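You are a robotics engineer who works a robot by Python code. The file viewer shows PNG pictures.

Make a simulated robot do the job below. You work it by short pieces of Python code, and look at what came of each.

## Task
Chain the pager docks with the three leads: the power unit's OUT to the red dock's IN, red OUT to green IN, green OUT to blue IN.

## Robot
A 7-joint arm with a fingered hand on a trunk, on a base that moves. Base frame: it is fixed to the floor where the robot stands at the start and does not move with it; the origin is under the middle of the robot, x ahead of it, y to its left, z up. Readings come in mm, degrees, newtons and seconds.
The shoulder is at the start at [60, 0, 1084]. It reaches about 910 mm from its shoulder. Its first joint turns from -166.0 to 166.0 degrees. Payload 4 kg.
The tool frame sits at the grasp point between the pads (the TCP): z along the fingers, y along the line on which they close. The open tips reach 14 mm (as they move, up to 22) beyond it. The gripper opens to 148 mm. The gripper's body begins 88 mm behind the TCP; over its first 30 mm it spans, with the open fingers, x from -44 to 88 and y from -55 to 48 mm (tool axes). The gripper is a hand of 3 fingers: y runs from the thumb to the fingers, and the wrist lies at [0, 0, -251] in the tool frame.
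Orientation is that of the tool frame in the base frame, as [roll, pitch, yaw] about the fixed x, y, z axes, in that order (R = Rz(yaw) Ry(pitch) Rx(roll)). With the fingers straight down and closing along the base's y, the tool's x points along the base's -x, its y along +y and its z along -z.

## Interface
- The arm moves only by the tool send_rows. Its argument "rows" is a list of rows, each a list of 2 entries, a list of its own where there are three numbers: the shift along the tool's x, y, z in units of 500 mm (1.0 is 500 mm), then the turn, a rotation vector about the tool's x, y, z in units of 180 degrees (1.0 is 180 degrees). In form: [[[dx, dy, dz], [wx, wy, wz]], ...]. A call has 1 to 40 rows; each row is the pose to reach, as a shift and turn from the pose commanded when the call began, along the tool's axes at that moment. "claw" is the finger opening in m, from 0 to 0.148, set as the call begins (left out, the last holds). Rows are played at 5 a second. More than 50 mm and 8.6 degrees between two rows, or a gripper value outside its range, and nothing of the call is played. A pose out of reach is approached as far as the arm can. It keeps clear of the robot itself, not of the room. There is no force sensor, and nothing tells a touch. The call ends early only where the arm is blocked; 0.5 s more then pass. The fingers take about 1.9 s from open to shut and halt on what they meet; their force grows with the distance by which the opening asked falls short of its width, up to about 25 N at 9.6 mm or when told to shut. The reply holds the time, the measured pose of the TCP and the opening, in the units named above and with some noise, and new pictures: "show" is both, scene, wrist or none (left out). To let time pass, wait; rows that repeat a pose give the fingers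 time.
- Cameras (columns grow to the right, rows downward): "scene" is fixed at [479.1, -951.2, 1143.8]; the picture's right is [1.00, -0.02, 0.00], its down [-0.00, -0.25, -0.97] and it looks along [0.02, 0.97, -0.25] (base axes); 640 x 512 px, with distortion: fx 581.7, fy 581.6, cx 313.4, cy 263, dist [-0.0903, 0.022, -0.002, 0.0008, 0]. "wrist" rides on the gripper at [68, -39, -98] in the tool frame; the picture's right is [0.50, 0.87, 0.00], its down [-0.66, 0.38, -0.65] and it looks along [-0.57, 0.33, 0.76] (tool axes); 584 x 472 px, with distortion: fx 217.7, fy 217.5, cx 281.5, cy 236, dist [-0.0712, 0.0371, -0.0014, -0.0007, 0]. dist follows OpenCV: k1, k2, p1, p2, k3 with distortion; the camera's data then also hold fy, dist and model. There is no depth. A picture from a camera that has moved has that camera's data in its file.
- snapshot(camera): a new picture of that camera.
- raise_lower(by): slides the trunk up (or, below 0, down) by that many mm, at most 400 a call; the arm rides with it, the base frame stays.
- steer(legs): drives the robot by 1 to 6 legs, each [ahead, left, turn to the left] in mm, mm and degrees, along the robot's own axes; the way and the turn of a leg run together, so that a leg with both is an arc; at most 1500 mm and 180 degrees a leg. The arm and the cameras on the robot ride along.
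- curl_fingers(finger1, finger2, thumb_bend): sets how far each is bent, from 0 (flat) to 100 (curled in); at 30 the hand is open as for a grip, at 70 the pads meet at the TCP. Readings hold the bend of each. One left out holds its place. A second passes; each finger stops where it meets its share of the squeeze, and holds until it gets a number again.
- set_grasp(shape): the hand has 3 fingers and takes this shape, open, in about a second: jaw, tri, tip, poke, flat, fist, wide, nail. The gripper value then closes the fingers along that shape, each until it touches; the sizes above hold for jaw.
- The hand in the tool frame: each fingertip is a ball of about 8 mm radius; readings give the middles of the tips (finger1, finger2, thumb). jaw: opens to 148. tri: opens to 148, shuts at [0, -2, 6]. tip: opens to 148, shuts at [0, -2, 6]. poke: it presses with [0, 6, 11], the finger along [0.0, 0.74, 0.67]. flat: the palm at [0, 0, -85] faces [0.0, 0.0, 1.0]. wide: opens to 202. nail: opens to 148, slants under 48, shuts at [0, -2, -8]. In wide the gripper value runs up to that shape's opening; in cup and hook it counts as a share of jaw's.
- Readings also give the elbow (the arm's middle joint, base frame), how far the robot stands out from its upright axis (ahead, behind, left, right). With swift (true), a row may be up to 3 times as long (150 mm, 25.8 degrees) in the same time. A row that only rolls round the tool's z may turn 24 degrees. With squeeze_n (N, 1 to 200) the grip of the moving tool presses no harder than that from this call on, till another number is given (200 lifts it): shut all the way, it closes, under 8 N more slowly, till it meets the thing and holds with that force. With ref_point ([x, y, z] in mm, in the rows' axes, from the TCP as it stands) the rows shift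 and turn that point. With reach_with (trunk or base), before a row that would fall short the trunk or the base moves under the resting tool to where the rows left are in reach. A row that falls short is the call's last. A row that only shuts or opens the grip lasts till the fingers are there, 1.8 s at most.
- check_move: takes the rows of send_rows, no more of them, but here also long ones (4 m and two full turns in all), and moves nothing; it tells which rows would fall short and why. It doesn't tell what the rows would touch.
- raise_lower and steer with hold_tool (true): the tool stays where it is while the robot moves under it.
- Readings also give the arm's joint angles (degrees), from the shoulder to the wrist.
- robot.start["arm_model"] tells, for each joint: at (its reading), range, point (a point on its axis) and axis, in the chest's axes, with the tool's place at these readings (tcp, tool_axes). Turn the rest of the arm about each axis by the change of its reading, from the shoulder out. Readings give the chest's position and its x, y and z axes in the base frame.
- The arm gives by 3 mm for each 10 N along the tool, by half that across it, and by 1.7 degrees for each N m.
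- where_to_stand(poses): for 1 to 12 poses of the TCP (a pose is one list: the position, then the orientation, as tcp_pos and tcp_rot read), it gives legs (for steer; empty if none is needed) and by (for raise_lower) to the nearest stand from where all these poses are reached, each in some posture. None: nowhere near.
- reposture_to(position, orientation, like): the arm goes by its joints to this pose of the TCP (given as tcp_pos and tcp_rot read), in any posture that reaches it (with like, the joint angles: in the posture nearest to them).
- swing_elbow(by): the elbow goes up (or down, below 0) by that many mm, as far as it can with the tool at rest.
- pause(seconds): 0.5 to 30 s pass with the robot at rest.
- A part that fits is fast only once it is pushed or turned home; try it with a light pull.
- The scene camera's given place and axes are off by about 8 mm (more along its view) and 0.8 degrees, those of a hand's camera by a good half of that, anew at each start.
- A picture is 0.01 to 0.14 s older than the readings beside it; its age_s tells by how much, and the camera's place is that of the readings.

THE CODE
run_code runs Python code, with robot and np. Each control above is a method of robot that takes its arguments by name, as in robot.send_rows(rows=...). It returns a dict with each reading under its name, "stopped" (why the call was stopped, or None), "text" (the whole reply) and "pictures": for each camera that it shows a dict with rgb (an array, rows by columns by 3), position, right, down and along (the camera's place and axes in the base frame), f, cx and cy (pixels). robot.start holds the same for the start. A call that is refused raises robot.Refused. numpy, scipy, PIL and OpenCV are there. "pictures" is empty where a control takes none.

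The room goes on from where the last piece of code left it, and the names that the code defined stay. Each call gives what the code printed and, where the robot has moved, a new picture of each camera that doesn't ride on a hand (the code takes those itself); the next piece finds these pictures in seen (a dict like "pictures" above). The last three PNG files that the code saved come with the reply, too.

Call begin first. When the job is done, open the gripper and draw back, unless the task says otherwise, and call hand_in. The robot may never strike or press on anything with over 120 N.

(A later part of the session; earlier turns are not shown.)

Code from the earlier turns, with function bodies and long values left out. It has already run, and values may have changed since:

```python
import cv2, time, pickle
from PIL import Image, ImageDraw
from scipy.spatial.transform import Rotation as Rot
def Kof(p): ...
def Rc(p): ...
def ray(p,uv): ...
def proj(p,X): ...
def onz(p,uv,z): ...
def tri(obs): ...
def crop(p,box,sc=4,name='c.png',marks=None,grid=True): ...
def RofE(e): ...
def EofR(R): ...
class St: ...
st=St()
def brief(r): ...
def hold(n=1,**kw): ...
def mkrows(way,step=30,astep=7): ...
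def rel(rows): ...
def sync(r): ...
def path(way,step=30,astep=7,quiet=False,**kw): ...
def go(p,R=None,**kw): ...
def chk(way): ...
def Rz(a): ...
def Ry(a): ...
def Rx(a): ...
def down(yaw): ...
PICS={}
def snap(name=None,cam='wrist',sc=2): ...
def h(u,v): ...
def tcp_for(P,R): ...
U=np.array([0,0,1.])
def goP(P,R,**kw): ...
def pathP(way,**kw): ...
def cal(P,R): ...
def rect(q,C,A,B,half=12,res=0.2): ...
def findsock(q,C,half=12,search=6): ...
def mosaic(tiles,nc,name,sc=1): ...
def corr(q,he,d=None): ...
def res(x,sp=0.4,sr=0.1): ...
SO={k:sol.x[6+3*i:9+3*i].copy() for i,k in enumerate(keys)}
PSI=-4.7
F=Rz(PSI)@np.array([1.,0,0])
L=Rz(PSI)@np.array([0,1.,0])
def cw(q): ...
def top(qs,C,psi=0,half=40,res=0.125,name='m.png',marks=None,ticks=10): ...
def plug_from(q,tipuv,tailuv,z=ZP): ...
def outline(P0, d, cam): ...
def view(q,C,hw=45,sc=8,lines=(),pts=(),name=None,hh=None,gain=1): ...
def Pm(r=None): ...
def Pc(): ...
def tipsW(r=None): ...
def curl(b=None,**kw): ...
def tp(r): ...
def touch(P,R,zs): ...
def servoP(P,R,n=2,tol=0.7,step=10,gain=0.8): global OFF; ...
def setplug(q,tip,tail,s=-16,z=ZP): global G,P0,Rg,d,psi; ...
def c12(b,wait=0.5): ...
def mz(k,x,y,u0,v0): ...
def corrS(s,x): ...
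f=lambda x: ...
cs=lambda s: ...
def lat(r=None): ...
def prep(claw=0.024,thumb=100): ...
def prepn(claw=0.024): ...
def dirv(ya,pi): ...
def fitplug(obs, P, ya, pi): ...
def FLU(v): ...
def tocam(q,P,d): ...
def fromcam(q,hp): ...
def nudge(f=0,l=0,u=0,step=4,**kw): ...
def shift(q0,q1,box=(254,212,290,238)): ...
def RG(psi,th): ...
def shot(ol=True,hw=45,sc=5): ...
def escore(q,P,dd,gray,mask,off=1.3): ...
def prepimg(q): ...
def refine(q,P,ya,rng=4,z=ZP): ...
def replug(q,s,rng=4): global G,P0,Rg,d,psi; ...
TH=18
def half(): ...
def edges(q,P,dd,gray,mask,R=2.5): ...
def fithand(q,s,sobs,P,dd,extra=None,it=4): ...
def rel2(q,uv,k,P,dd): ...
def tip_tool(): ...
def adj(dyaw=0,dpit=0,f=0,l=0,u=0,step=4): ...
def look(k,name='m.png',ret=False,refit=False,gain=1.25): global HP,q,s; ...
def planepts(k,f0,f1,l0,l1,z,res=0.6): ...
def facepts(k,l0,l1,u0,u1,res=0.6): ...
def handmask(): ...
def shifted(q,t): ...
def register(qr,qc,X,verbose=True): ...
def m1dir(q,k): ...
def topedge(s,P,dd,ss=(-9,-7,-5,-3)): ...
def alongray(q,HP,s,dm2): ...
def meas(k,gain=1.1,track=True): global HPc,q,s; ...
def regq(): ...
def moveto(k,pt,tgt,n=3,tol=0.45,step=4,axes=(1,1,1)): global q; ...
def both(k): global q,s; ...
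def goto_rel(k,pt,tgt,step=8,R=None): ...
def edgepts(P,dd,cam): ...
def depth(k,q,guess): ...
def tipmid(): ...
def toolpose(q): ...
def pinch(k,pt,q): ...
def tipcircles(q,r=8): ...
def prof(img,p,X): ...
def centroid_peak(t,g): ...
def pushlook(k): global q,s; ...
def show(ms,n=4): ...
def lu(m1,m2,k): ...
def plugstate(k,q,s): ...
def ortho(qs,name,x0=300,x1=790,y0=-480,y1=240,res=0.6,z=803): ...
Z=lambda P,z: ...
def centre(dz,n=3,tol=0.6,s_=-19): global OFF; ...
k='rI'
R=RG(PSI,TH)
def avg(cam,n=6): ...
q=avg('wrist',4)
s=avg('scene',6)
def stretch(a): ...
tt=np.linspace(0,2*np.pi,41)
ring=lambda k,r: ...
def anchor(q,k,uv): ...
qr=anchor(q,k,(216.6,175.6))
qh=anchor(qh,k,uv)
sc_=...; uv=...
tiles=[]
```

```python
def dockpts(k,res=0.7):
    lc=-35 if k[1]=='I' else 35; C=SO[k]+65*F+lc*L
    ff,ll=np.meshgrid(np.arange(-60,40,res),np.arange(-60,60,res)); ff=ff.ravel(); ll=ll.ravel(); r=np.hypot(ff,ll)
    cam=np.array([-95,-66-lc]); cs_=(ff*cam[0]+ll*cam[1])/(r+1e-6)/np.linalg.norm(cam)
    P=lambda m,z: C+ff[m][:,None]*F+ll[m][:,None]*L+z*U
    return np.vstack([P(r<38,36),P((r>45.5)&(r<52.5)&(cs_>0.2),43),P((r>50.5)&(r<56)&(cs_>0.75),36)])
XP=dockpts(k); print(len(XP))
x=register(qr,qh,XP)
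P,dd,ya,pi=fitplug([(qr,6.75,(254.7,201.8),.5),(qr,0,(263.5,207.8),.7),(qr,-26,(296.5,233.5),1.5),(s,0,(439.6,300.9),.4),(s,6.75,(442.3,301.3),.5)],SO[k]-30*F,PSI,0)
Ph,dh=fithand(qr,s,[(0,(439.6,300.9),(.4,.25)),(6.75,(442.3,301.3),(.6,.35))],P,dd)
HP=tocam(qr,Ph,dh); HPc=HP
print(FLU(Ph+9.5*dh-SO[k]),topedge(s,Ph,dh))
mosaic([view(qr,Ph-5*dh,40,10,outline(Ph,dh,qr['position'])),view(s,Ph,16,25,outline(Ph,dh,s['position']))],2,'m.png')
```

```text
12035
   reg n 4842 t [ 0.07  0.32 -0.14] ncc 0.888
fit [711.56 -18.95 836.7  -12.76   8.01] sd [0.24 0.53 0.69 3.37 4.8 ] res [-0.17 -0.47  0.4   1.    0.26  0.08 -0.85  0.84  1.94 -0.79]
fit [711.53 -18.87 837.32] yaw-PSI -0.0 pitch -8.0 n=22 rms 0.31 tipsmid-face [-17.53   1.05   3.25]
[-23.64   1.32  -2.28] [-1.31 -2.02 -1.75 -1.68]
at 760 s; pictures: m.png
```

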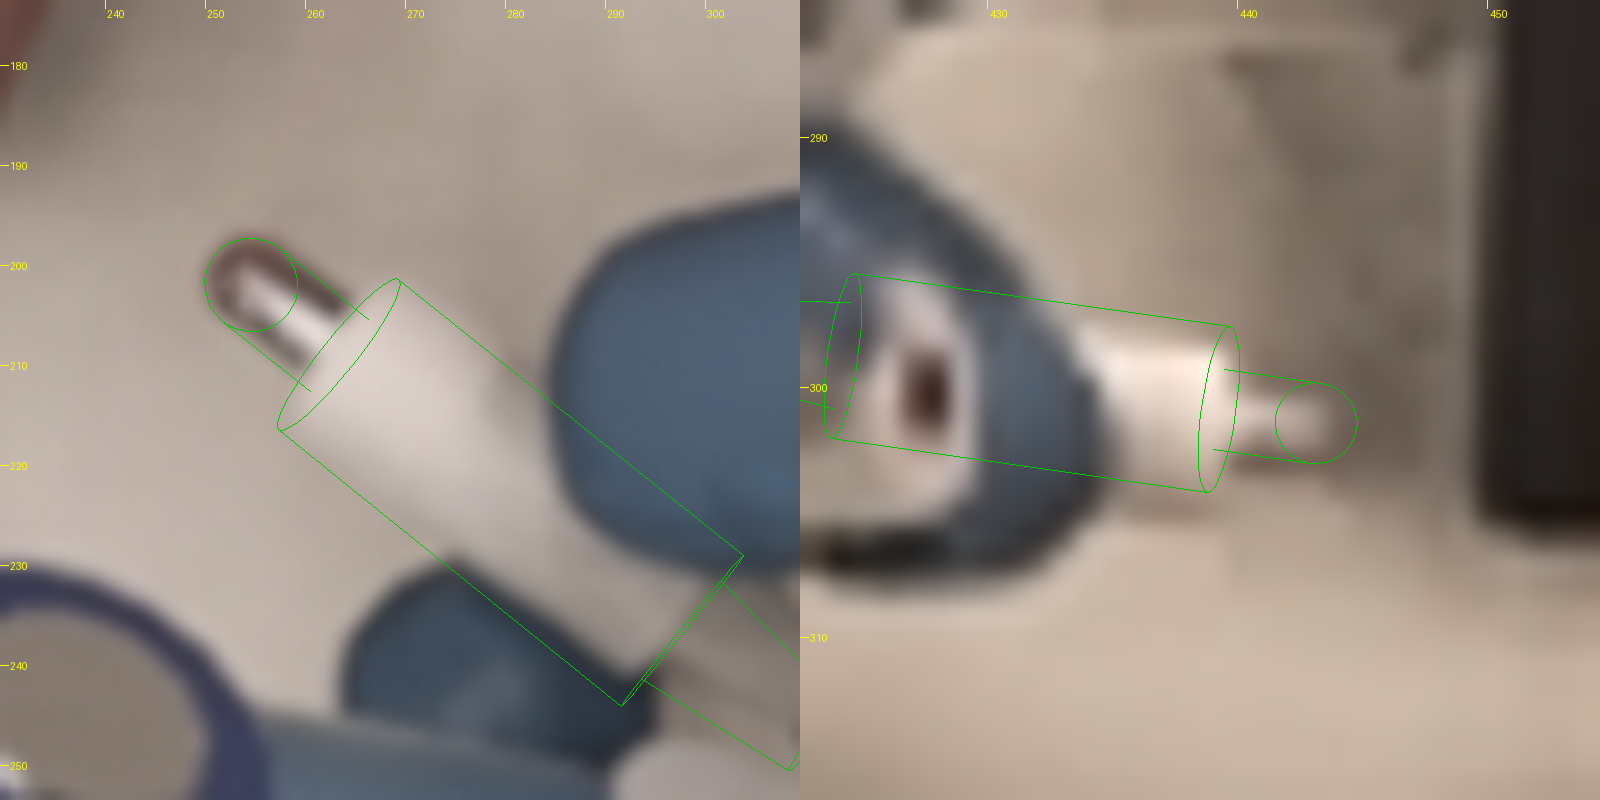

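```python
sob=[(0,(439.4,301.7),(.4,.15)),(6.75,(443,301.8),(.6,.2)),(-40,(417,300.8),(3,.7))]
Ph,dh=fithand(qr,s,sob,Ph,dh)
HP=tocam(qr,Ph,dh); HPc=HP
print(FLU(Ph+9.5*dh-SO[k]),topedge(s,Ph,dh))
mosaic([view(qr,Ph-5*dh,40,10,outline(Ph,dh,qr['position'])),view(s,Ph-10*dh,20,20,outline(Ph,dh,s['position']))],2,'m.png')
```

```text
fit [711.88 -18.02 835.6 ] yaw-PSI -1.5 pitch -4.3 n=26 rms 0.46 tipsmid-face [-17.81   0.17   4.97]
[-23.29   1.94  -3.38] [ 0.6  -0.27 -0.11 -0.16]
at 760 s; pictures: m.png
```

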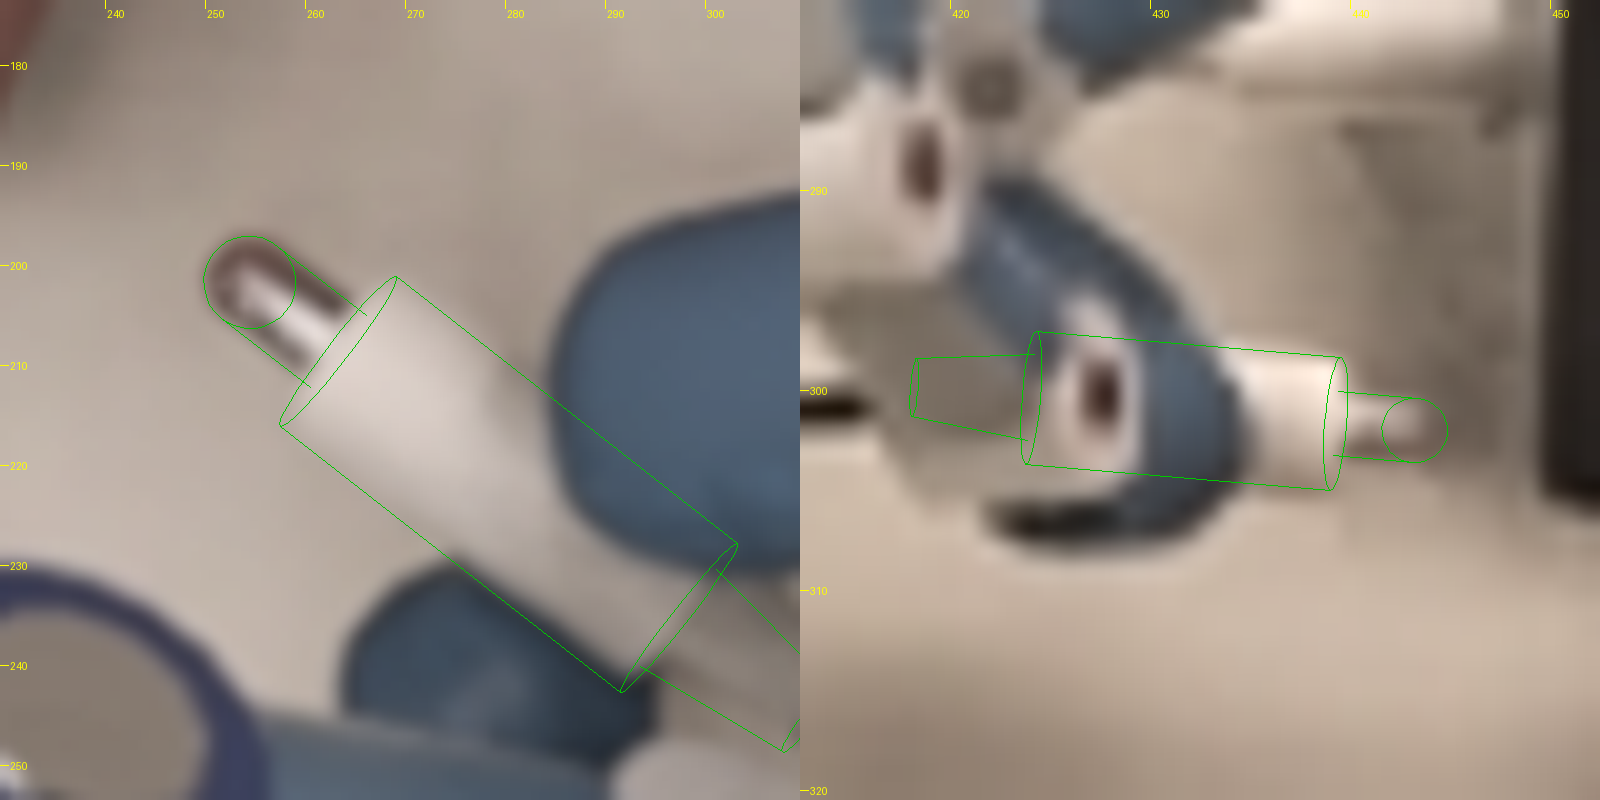

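```python
q=qr; adj(1.2,3,f=12,l=-1.9,u=3.4,step=2.5); hold(2)
T=[]
e,e2,t=meas(k); T.append(t)
nudge(-4-e2[0],-e2[1]*.8,-e2[2]*.8,step=2); hold(2)
e,e2,t=meas(k); T.append(t)
P,dd=fromcam(q,HPc); T.append(view(s,P,16,15,outline(P,dd,s['position']),pts=[SO[k]]))
mosaic(T,3,'m.png')
```

```text
hand [-11.54   0.24   0.43] | plug tip [-11.44   0.25   0.37] yaw 2.0 edge 0.6 half 12.1 lat -2.5 -1.1 z -3.8 -0.8
hand [-5.05 -0.09  0.27] | plug tip [-5.   -0.13  0.17] yaw 1.7 edge -0.1 half 12.1 lat -2.5 -1.1 z -3.8 -0.8
at 763 s; pictures: scene, m.png
```

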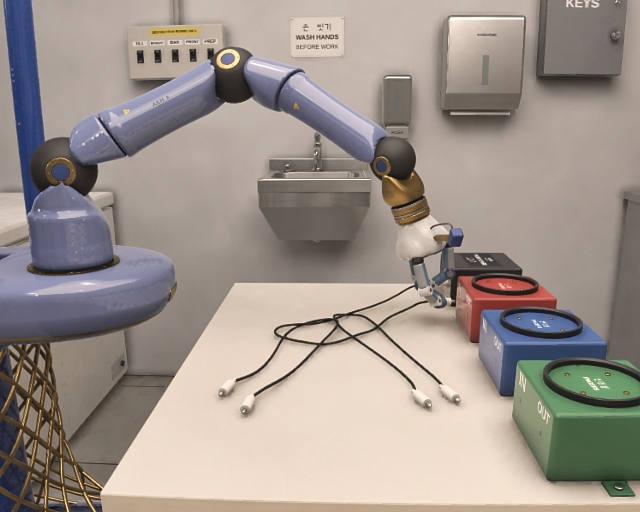

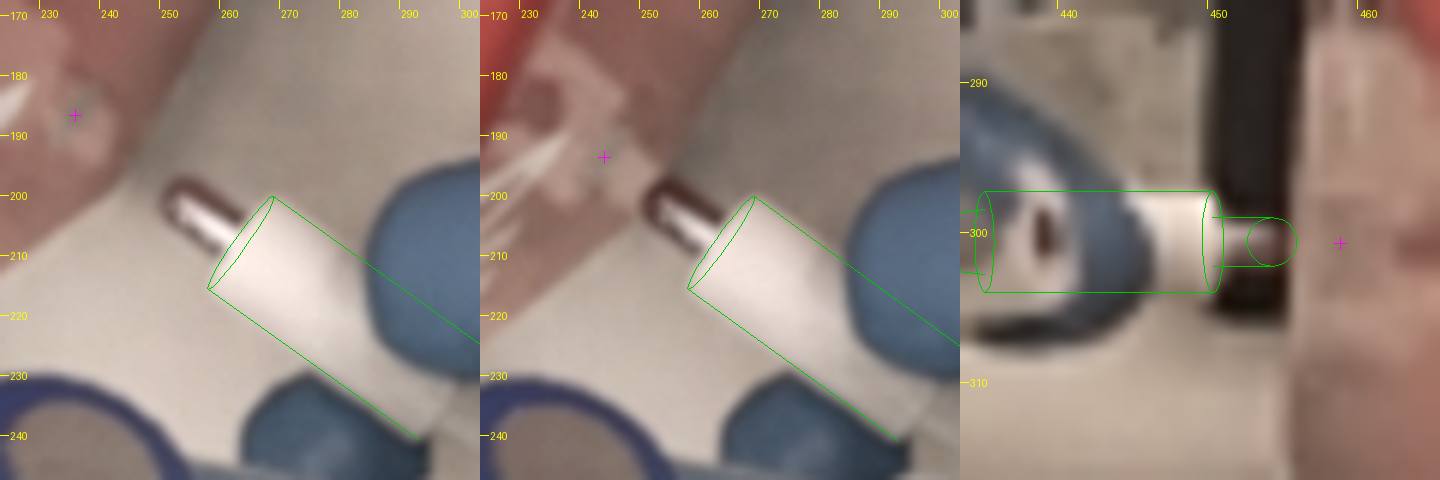

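```python
T=[]; tgt=np.array([0.1,0.35])
def stepin(f,corr=0.7,use='plug',lim=0.8):
    global e,e2,t
    c=np.clip((tgt-(e2 if use=='plug' else e)[1:])*corr,-lim,lim); nudge(f,c[0],c[1],step=2); hold(2); e,e2,t=meas(k); T.append(t)
for f in (2.2,1.3,1.2,1.0,1.0):
    stepin(f)
P,dd=fromcam(q,HPc); T.append(view(s,P,16,15,outline(P,dd,s['position']),pts=[SO[k]]))
mosaic(T,3,'m.png')
```

```text
hand [-2.24  0.36  0.69] | plug tip [-2.27  0.44  0.65] yaw 1.9 edge 0.5 half 12.1 lat -2.5 -1.1 z -3.8 -0.8
hand [-1.03 -0.58  0.28] | plug tip [-1.03 -0.59  0.18] yaw 1.9 edge 0.0 half 12.1 lat -2.5 -1.1 z -3.8 -0.8
hand [ 0.54 -0.19  0.56] | plug tip [ 0.35 -0.12  0.48] yaw 2.7 edge 0.7 half 12.2 lat -1.5 -1.4 z -1.8 -1.7
hand [ 1.3  -0.17  0.54] | plug tip [ 0.69 -0.03  0.52] yaw 3.0 edge 0.2 half 12.0 lat -1.5 -0.8 z -1.8 -2.0
hand [ 1.94 -0.2   0.52] | plug tip [ 1.   -0.06  0.47] yaw 3.6 edge 0.2 half 12.0 lat -1.5 -0.8 z -1.8 -2.0
at 768 s; pictures: scene, m.png
```

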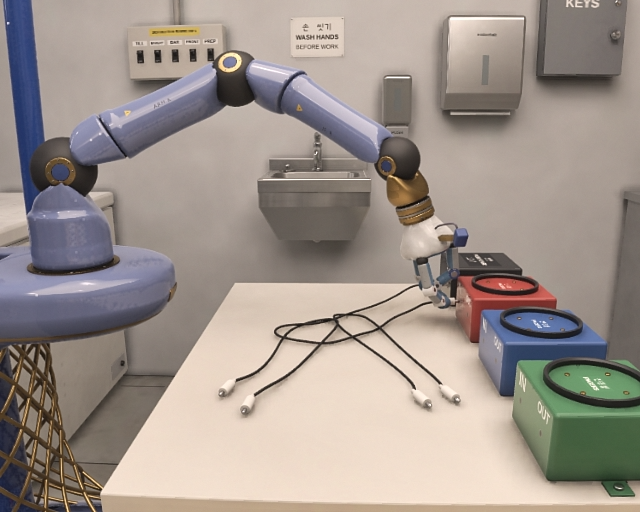

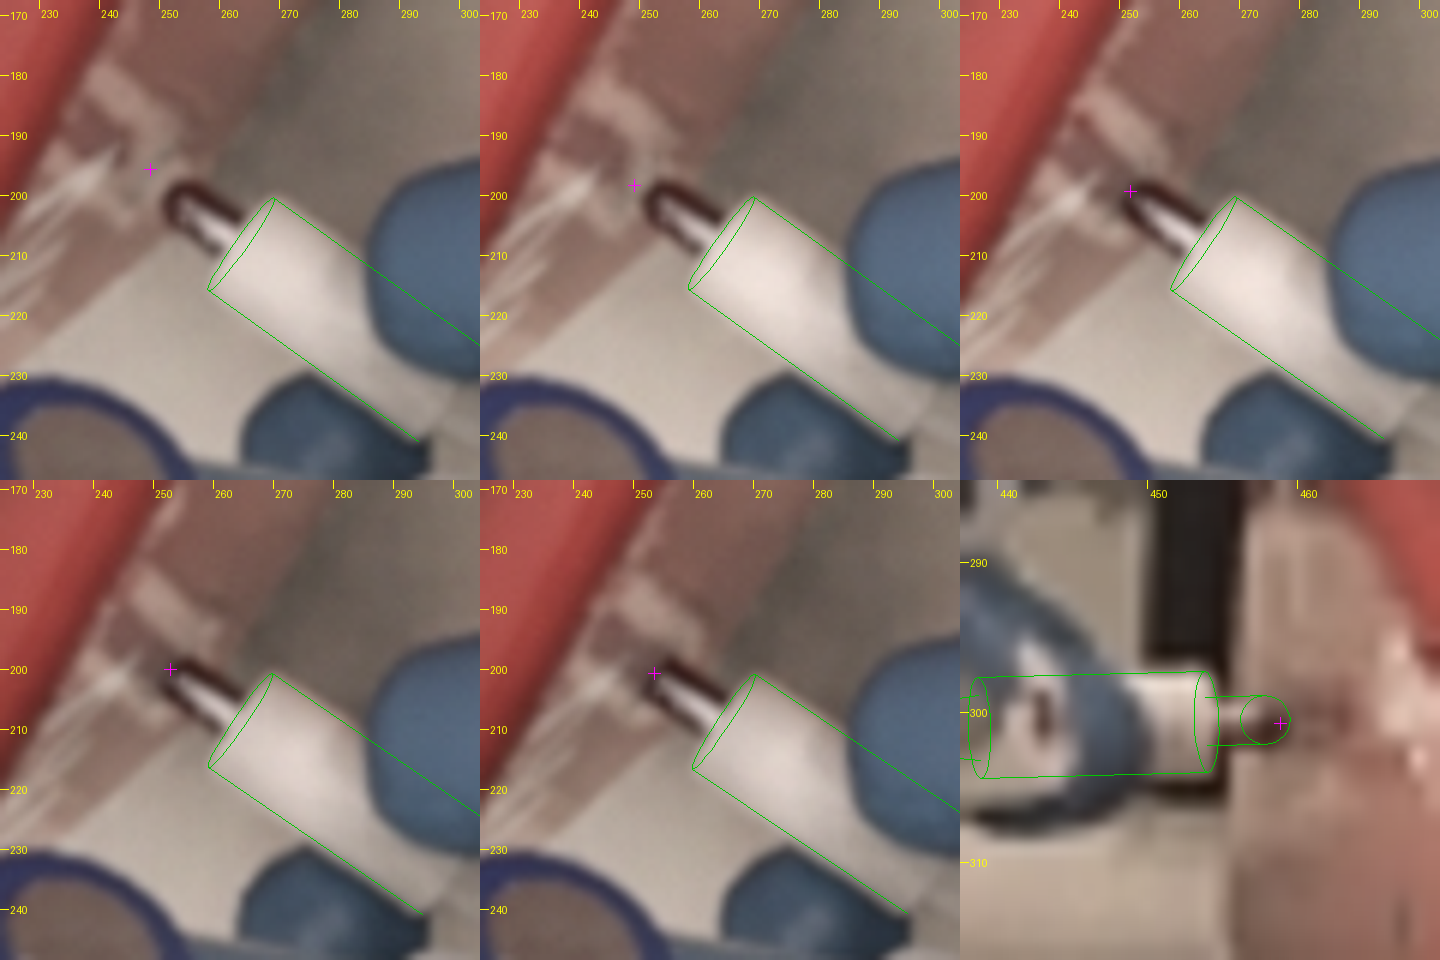

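```python
T=[]
hold(1,squeeze_n=14); c12(90); e,e2,t=meas(k); T.append(t)
nudge(0.7,0.3,0); hold(2); e,e2,t=meas(k); T.append(t)
nudge(0.8,0,0); hold(2); e,e2,t=meas(k); T.append(t)
s=avg('scene',4); P,dd=fromcam(q,HPc); T.append(view(s,P,12,20,pts=[SO[k],P]))
mosaic(T,2,'m.png')
```

```text
c 90 [71.0, 70.0, 100.0] [[10.8, 4.6, -2.9], [-12.6, 5.3, -0.4]] [843.37 840.74]
hand [ 1.71 -0.19  0.49] | plug tip [ 1.39 -0.15  0.3 ] yaw 2.9 edge 0.5 half 11.7 lat -1.4 -1.7 z -2.9 -0.4
hand [ 2.3  -0.02  0.48] | plug tip [ 1.94 -0.05  0.25] yaw 2.6 edge 0.5 half 11.7 lat -1.4 -1.7 z -2.9 -0.4
hand [2.86 0.05 0.28] | plug tip [2.36 0.09 0.1 ] yaw 3.0 edge 0.6 half 11.7 lat -1.4 -1.7 z -2.9 -0.4
at 772 s; pictures: scene, m.png
```

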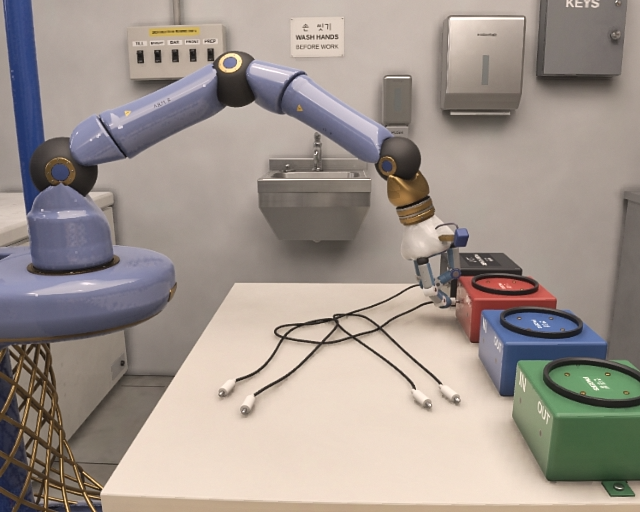

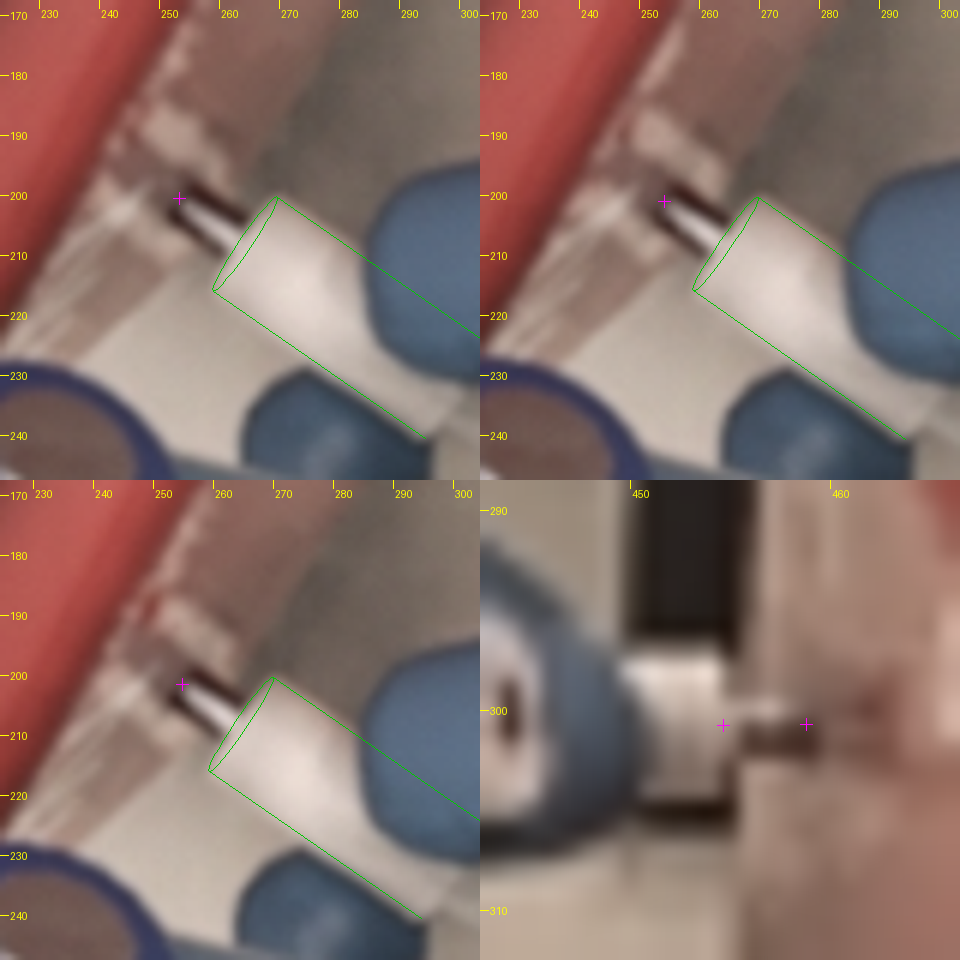

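```python
T=[]
for i in range(3):
    nudge(0.9,0,0.1); hold(2); e,e2,t=meas(k); T.append(t)
    if e[0]-e2[0]>1.5: break
s=avg('scene',4); P,dd=fromcam(q,HPc); T.append(view(s,P,12,20,pts=[SO[k],P]))
mosaic(T,2,'m.png')
```

```text
hand [ 3.66 -0.09  0.28] | plug tip [2.71 0.06 0.19] yaw 3.6 edge 0.4 half 10.8 lat -0.5 -0.1 z -2.9 -1.1
hand [ 4.24 -0.23  1.25] | plug tip [ 2.83 -0.44  0.97] yaw 3.5 edge 0.7 half 11.6 lat -1.3 -0.1 z -2.7 -1.1
hand [ 4.9  -0.25  1.19] | plug tip [ 3.32 -0.78  0.69] yaw 2.2 edge 0.4 half 11.6 lat -1.3 -0.1 z -2.7 -1.1
at 775 s; pictures: scene, m.png
```

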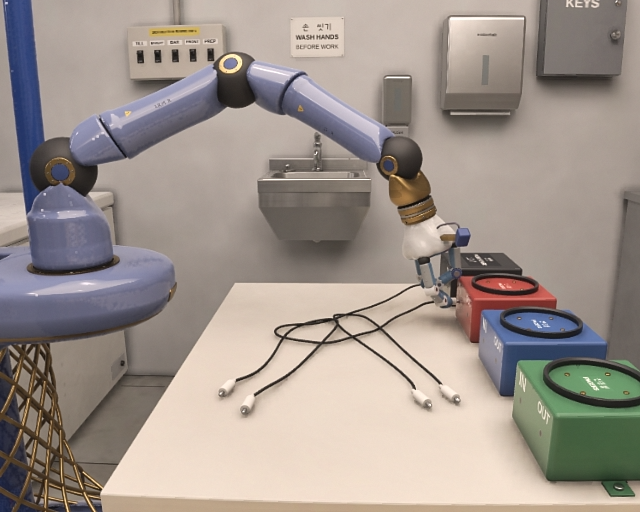

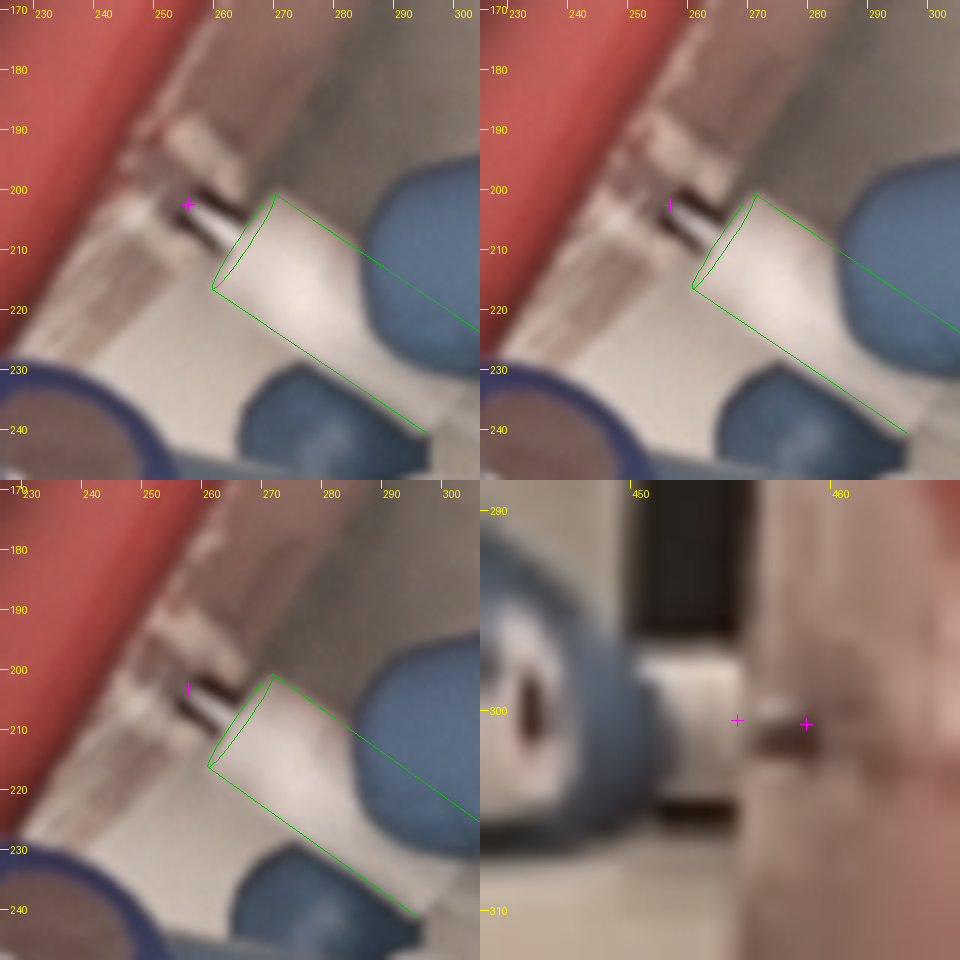

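```python
T=[]
hold(1,squeeze_n=200); c12(90); e,e2,t=meas(k); T.append(t)
for i in range(4):
    nudge(0.9,0,-0.15); hold(2); e,e2,t=meas(k); T.append(t)
    if e[0]-e2[0]>3.5: break
s=avg('scene',4); P,dd=fromcam(q,HPc); T.append(view(s,P,12,20,pts=[SO[k],P]))
mosaic(T,3,'m.png')
```

```text
c 90 [71.0, 71.0, 100.0] [[10.1, 2.7, -0.8], [-11.0, 3.4, -0.8]] [841.2  840.91]
hand [ 4.79 -0.23  0.88] | plug tip [ 3.57 -0.4   0.63] yaw 4.8 edge 0.2 half 10.6 lat -2.7 -2.6 z -0.8 -0.8
hand [ 5.12 -0.35  1.49] | plug tip [ 3.75 -1.01  0.99] yaw 3.6 edge -0.2 half 10.2 lat -1.3 -2.6 z -1.5 -0.8
hand [ 6.   -0.54  1.47] | plug tip [ 3.91 -1.16  1.05] yaw 4.3 edge -0.1 half 10.8 lat -2.2 -0.8 z -0.8 -1.2
hand [ 6.75 -0.54  0.81] | plug tip [ 4.04 -1.1   0.47] yaw 4.9 edge 0.6 half 11.1 lat -2.2 -0.2 z -0.8 -1.2
hand [ 7.18 -0.49  0.58] | plug tip [ 4.17 -0.91  0.36] yaw 5.2 edge 0.7 half 11.0 lat -1.4 -0.2 z -1.1 -1.2
at 781 s; pictures: scene, m.png
```

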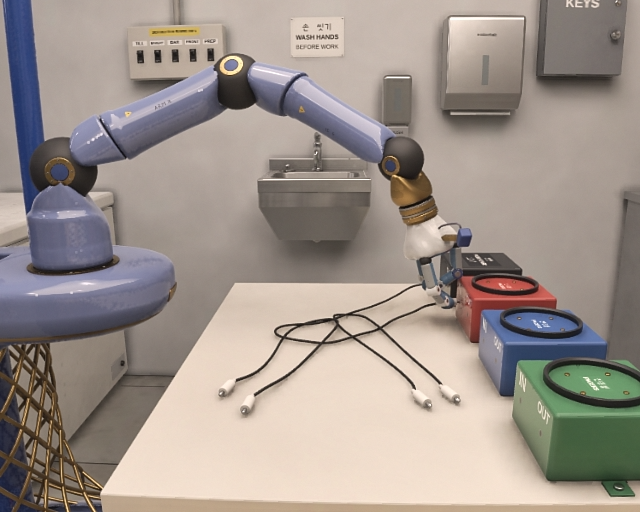

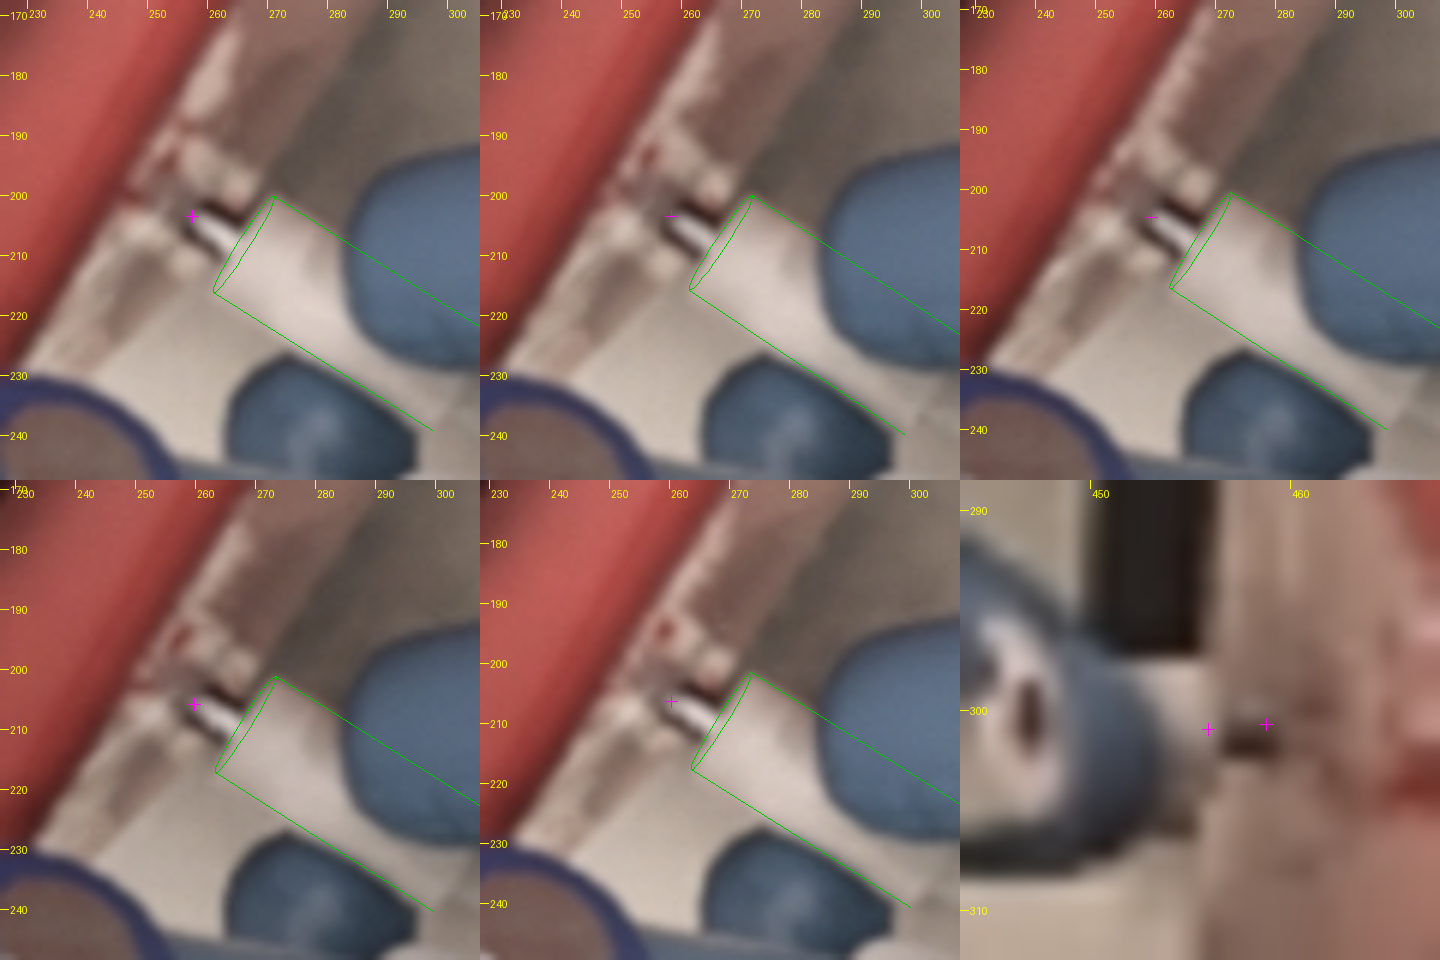

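```python
T=[]
for f,l in ((0,1.2),(0,1.0),(0.8,0.3),(0.8,0.0)):
    nudge(f,l,0); hold(2); e,e2,t=meas(k); T.append(t)
    if e[0]-e2[0]>4.5: break
s=avg('scene',4); P,dd=fromcam(q,HPc); T.append(view(s,P,12,20,pts=[SO[k],P]))
mosaic(T,3,'m.png')
```

```text
hand [7.67 0.28 0.26] | plug tip [ 4.27 -0.21  0.01] yaw 5.6 edge 0.9 half 11.0 lat -1.4 -0.2 z -1.1 -1.2
hand [8.14 1.08 0.47] | plug tip [ 4.44 -0.25 -0.26] yaw 3.5 edge 0.7 half 10.2 lat -1.4 0.5 z -1.1 -1.4
hand [8.66 2.25 0.86] | plug tip [ 4.47  0.09 -0.35] yaw 2.1 edge 0.4 half 11.6 lat -0.6 -1.9 z -0.1 -1.2
hand [8.9  1.98 0.62] | plug tip [ 4.55 -0.2  -0.57] yaw 2.1 edge 0.7 half 10.8 lat 0.4 -1.9 z -0.8 -1.2
at 784 s; pictures: scene, m.png
```

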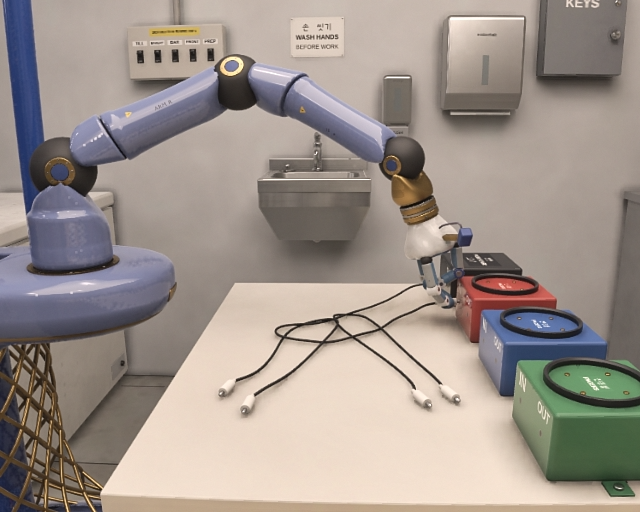

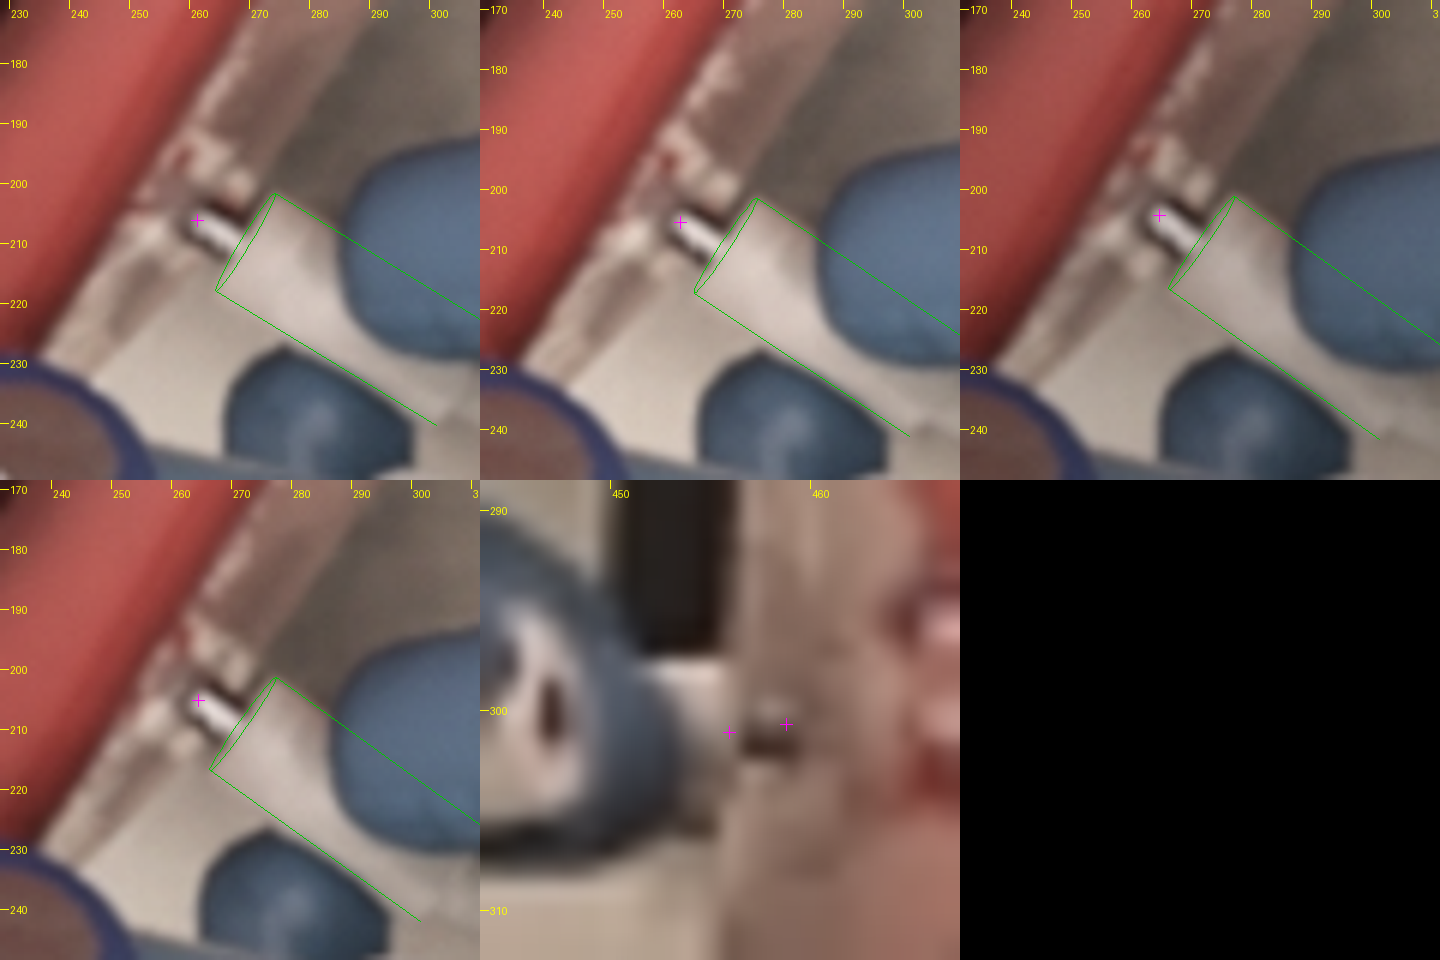

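```python
nudge(-1.2,0,0); hold(1); c12(65.5,0.8); T=both(k); print(lat())
nudge(-6,0,30,step=5); nudge(-10,0,15,step=5); hold(1)
T+=both(k); print(plugstate(k,q,s))
mosaic(T,2,'m.png')
```

```text
c 65.5 [64.0, 65.0, 100.0] [[16.4, 8.6, 5.8], [-15.3, 9.4, 5.2]] [832.35 832.51]
half 15.8 lat -0.8 0.5 z 5.8 5.2
(np.float64(5.193805190754472), np.float64(0.2567238493443203), np.float64(0.28676838949101396), np.float64(-0.3340334196811489), np.float64(-0.053766071400575065))
at 791 s; pictures: scene, m.png
```

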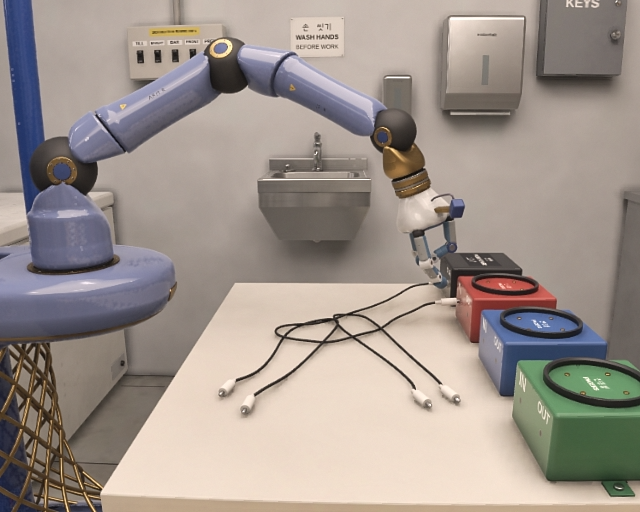

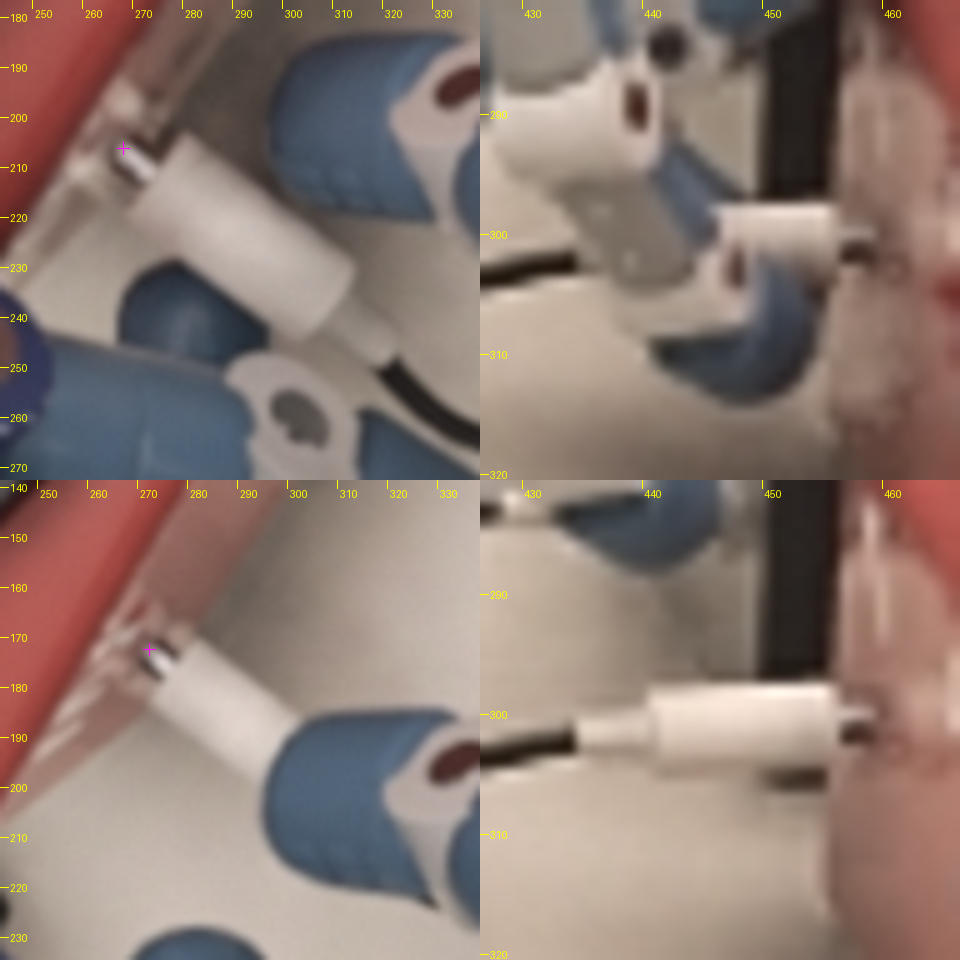

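```python
nudge(-25,0,20,step=10); prepn(0.027)
PN=np.array([0,4.5,-5.]); R=RG(PSI,20)
goto_rel(k,PN,(-38,0,22),R=R); moveto(k,PN,(-37.5,0,12),n=2)
goto_rel(k,PN,FLU(st.p+st.R@PN-SO[k])+np.array([0,0,-13]),step=4); hold(1); moveto(k,PN,(-37.5,0.3,-1),n=3)
T=both(k); print(lat(),plugstate(k,q,s))
mosaic(T,2,'m.png')
```

```text
nail [68.0, 68.0, 56.0] [[19.1, 11.3, -8.4], [-18.1, 10.9, -8.0], [0.0, -21.6, -8.1]] gap 27.4
prep [68.0, 68.0, 100.0] [[19.1, 11.3, -8.4], [-18.1, 10.9, -8.0], [0.0, 28.2, -37.4]] gap 24.2
pinch at [-37.97   0.74  12.06]
pinch at [-37.9   -0.19  -0.59]
half 18.6 lat 0.2 0.4 z -8.4 -8.0 (np.float64(5.048177839921217), np.float64(-0.42663732294528856), np.float64(-0.44480040358204886), np.float64(-0.3480296770981897), np.float64(-0.07333460172152151))
at 808 s; pictures: scene, m.png
```

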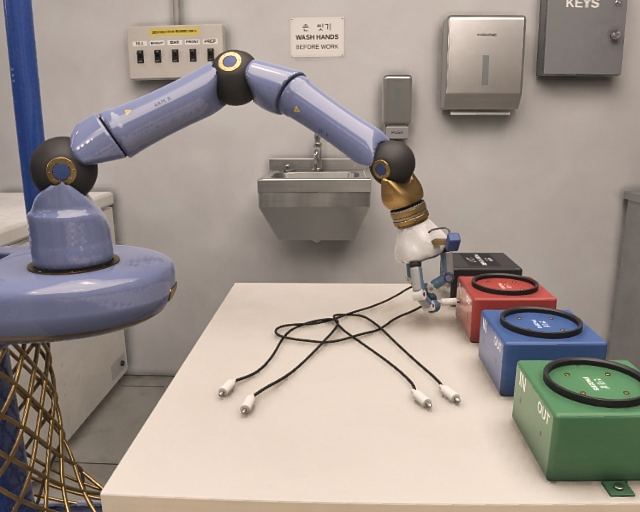

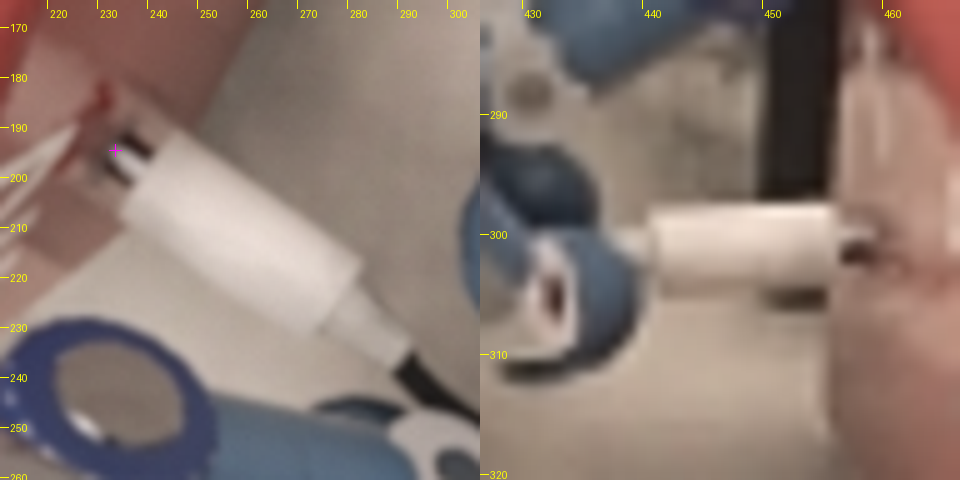

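```python
nudge(0,0.8,0); hold(1,squeeze_n=7.9); c12(88,1.5); ms=[pushlook(k)]
hold(1,squeeze_n=200); c12(88,0.8); ms.append(pushlook(k)); show(ms)
```

```text
c 88 [73.0, 74.0, 100.0] [[8.9, 5.2, -6.4], [-6.9, 5.1, -9.1]] [838.62 841.13]
pinch [-39.66   0.1    1.58] lag 1.2 | gap 4.72 m1 front -0.6 rear -1.3 | m2 front -0.1 rear -0.4 half 7.9 lat 0.1 1.0 z -6.4 -9.1
c 88 [73.0, 73.0, 100.0] [[7.9, 2.9, -3.9], [-8.6, 3.8, -4.4]] [837.38 837.48]
pinch [-38.49   0.93  -0.57] lag 3.0 | gap 4.99 m1 front -1.1 rear -2.0 | m2 front -0.2 rear -1.9 half 8.2 lat -1.4 -1.0 z -3.9 -4.4
at 814 s; pictures: scene, m.png
```

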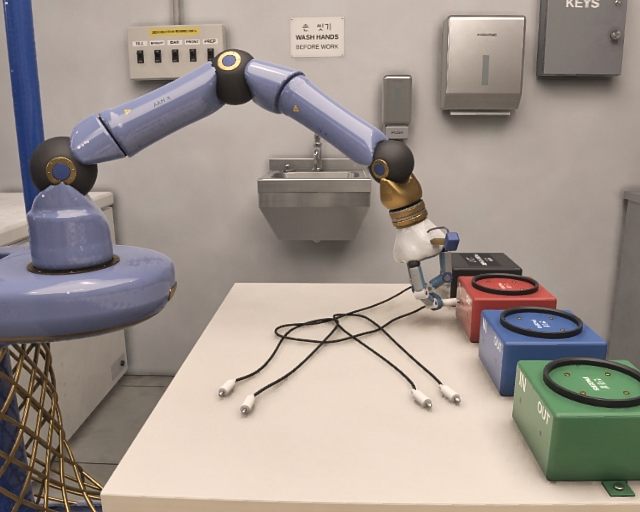

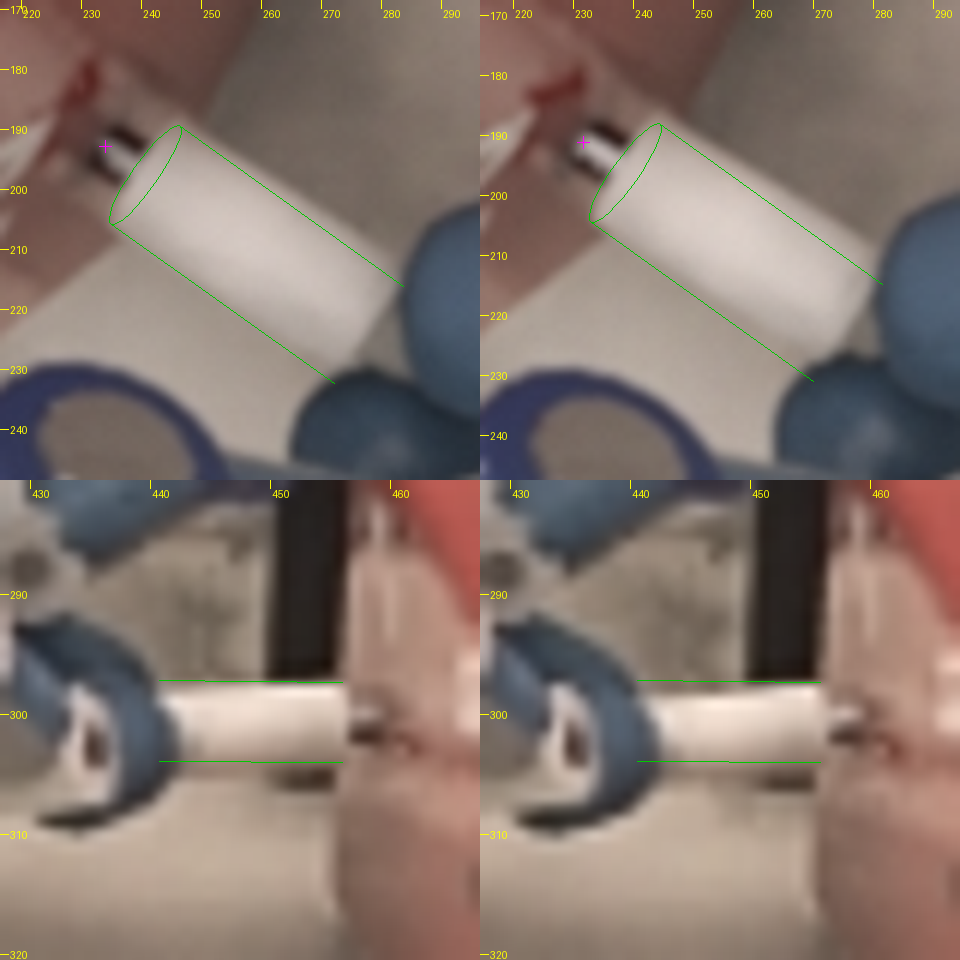

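```python
TM=np.array([-0.2,0.2])
def pushstep(f,g=0.7,lim=1.8):
    m=ms[-1]; c=np.clip(g*1.6*lu(TM[0]-m['m1'],TM[1]-m['m2'],k),-lim,lim); print('  nudge',f,c)
    nudge(f,c[0],c[1],step=2); hold(1); ms.append(pushlook(k))
pushstep(0); pushstep(0.3); pushstep(0.8); show(ms,3)
```

```text
nudge 0 [0.92 1.8 ]
pinch [-38.42   2.07   0.64] lag 2.9 | gap 4.70 m1 front -0.5 rear -0.9 | m2 front -0.1 rear -0.4 half 8.2 lat -1.4 -1.0 z -3.9 -4.4
  nudge 0.3 [0.59 0.55]
pinch [-38.48   3.63   1.86] lag 2.9 | gap 4.66 m1 front -0.1 rear -0.0 | m2 front 0.2 rear -0.3 half 7.9 lat -0.7 -1.0 z -4.9 -4.4
  nudge 0.8 [-0.74  0.8 ]
pinch [-38.58   2.44   3.33] lag 3.4 | gap 4.81 m1 front -0.3 rear -0.2 | m2 front 0.1 rear -0.3 half 7.4 lat -0.7 -0.3 z -4.9 -5.8
at 817 s; pictures: scene, m.png
```

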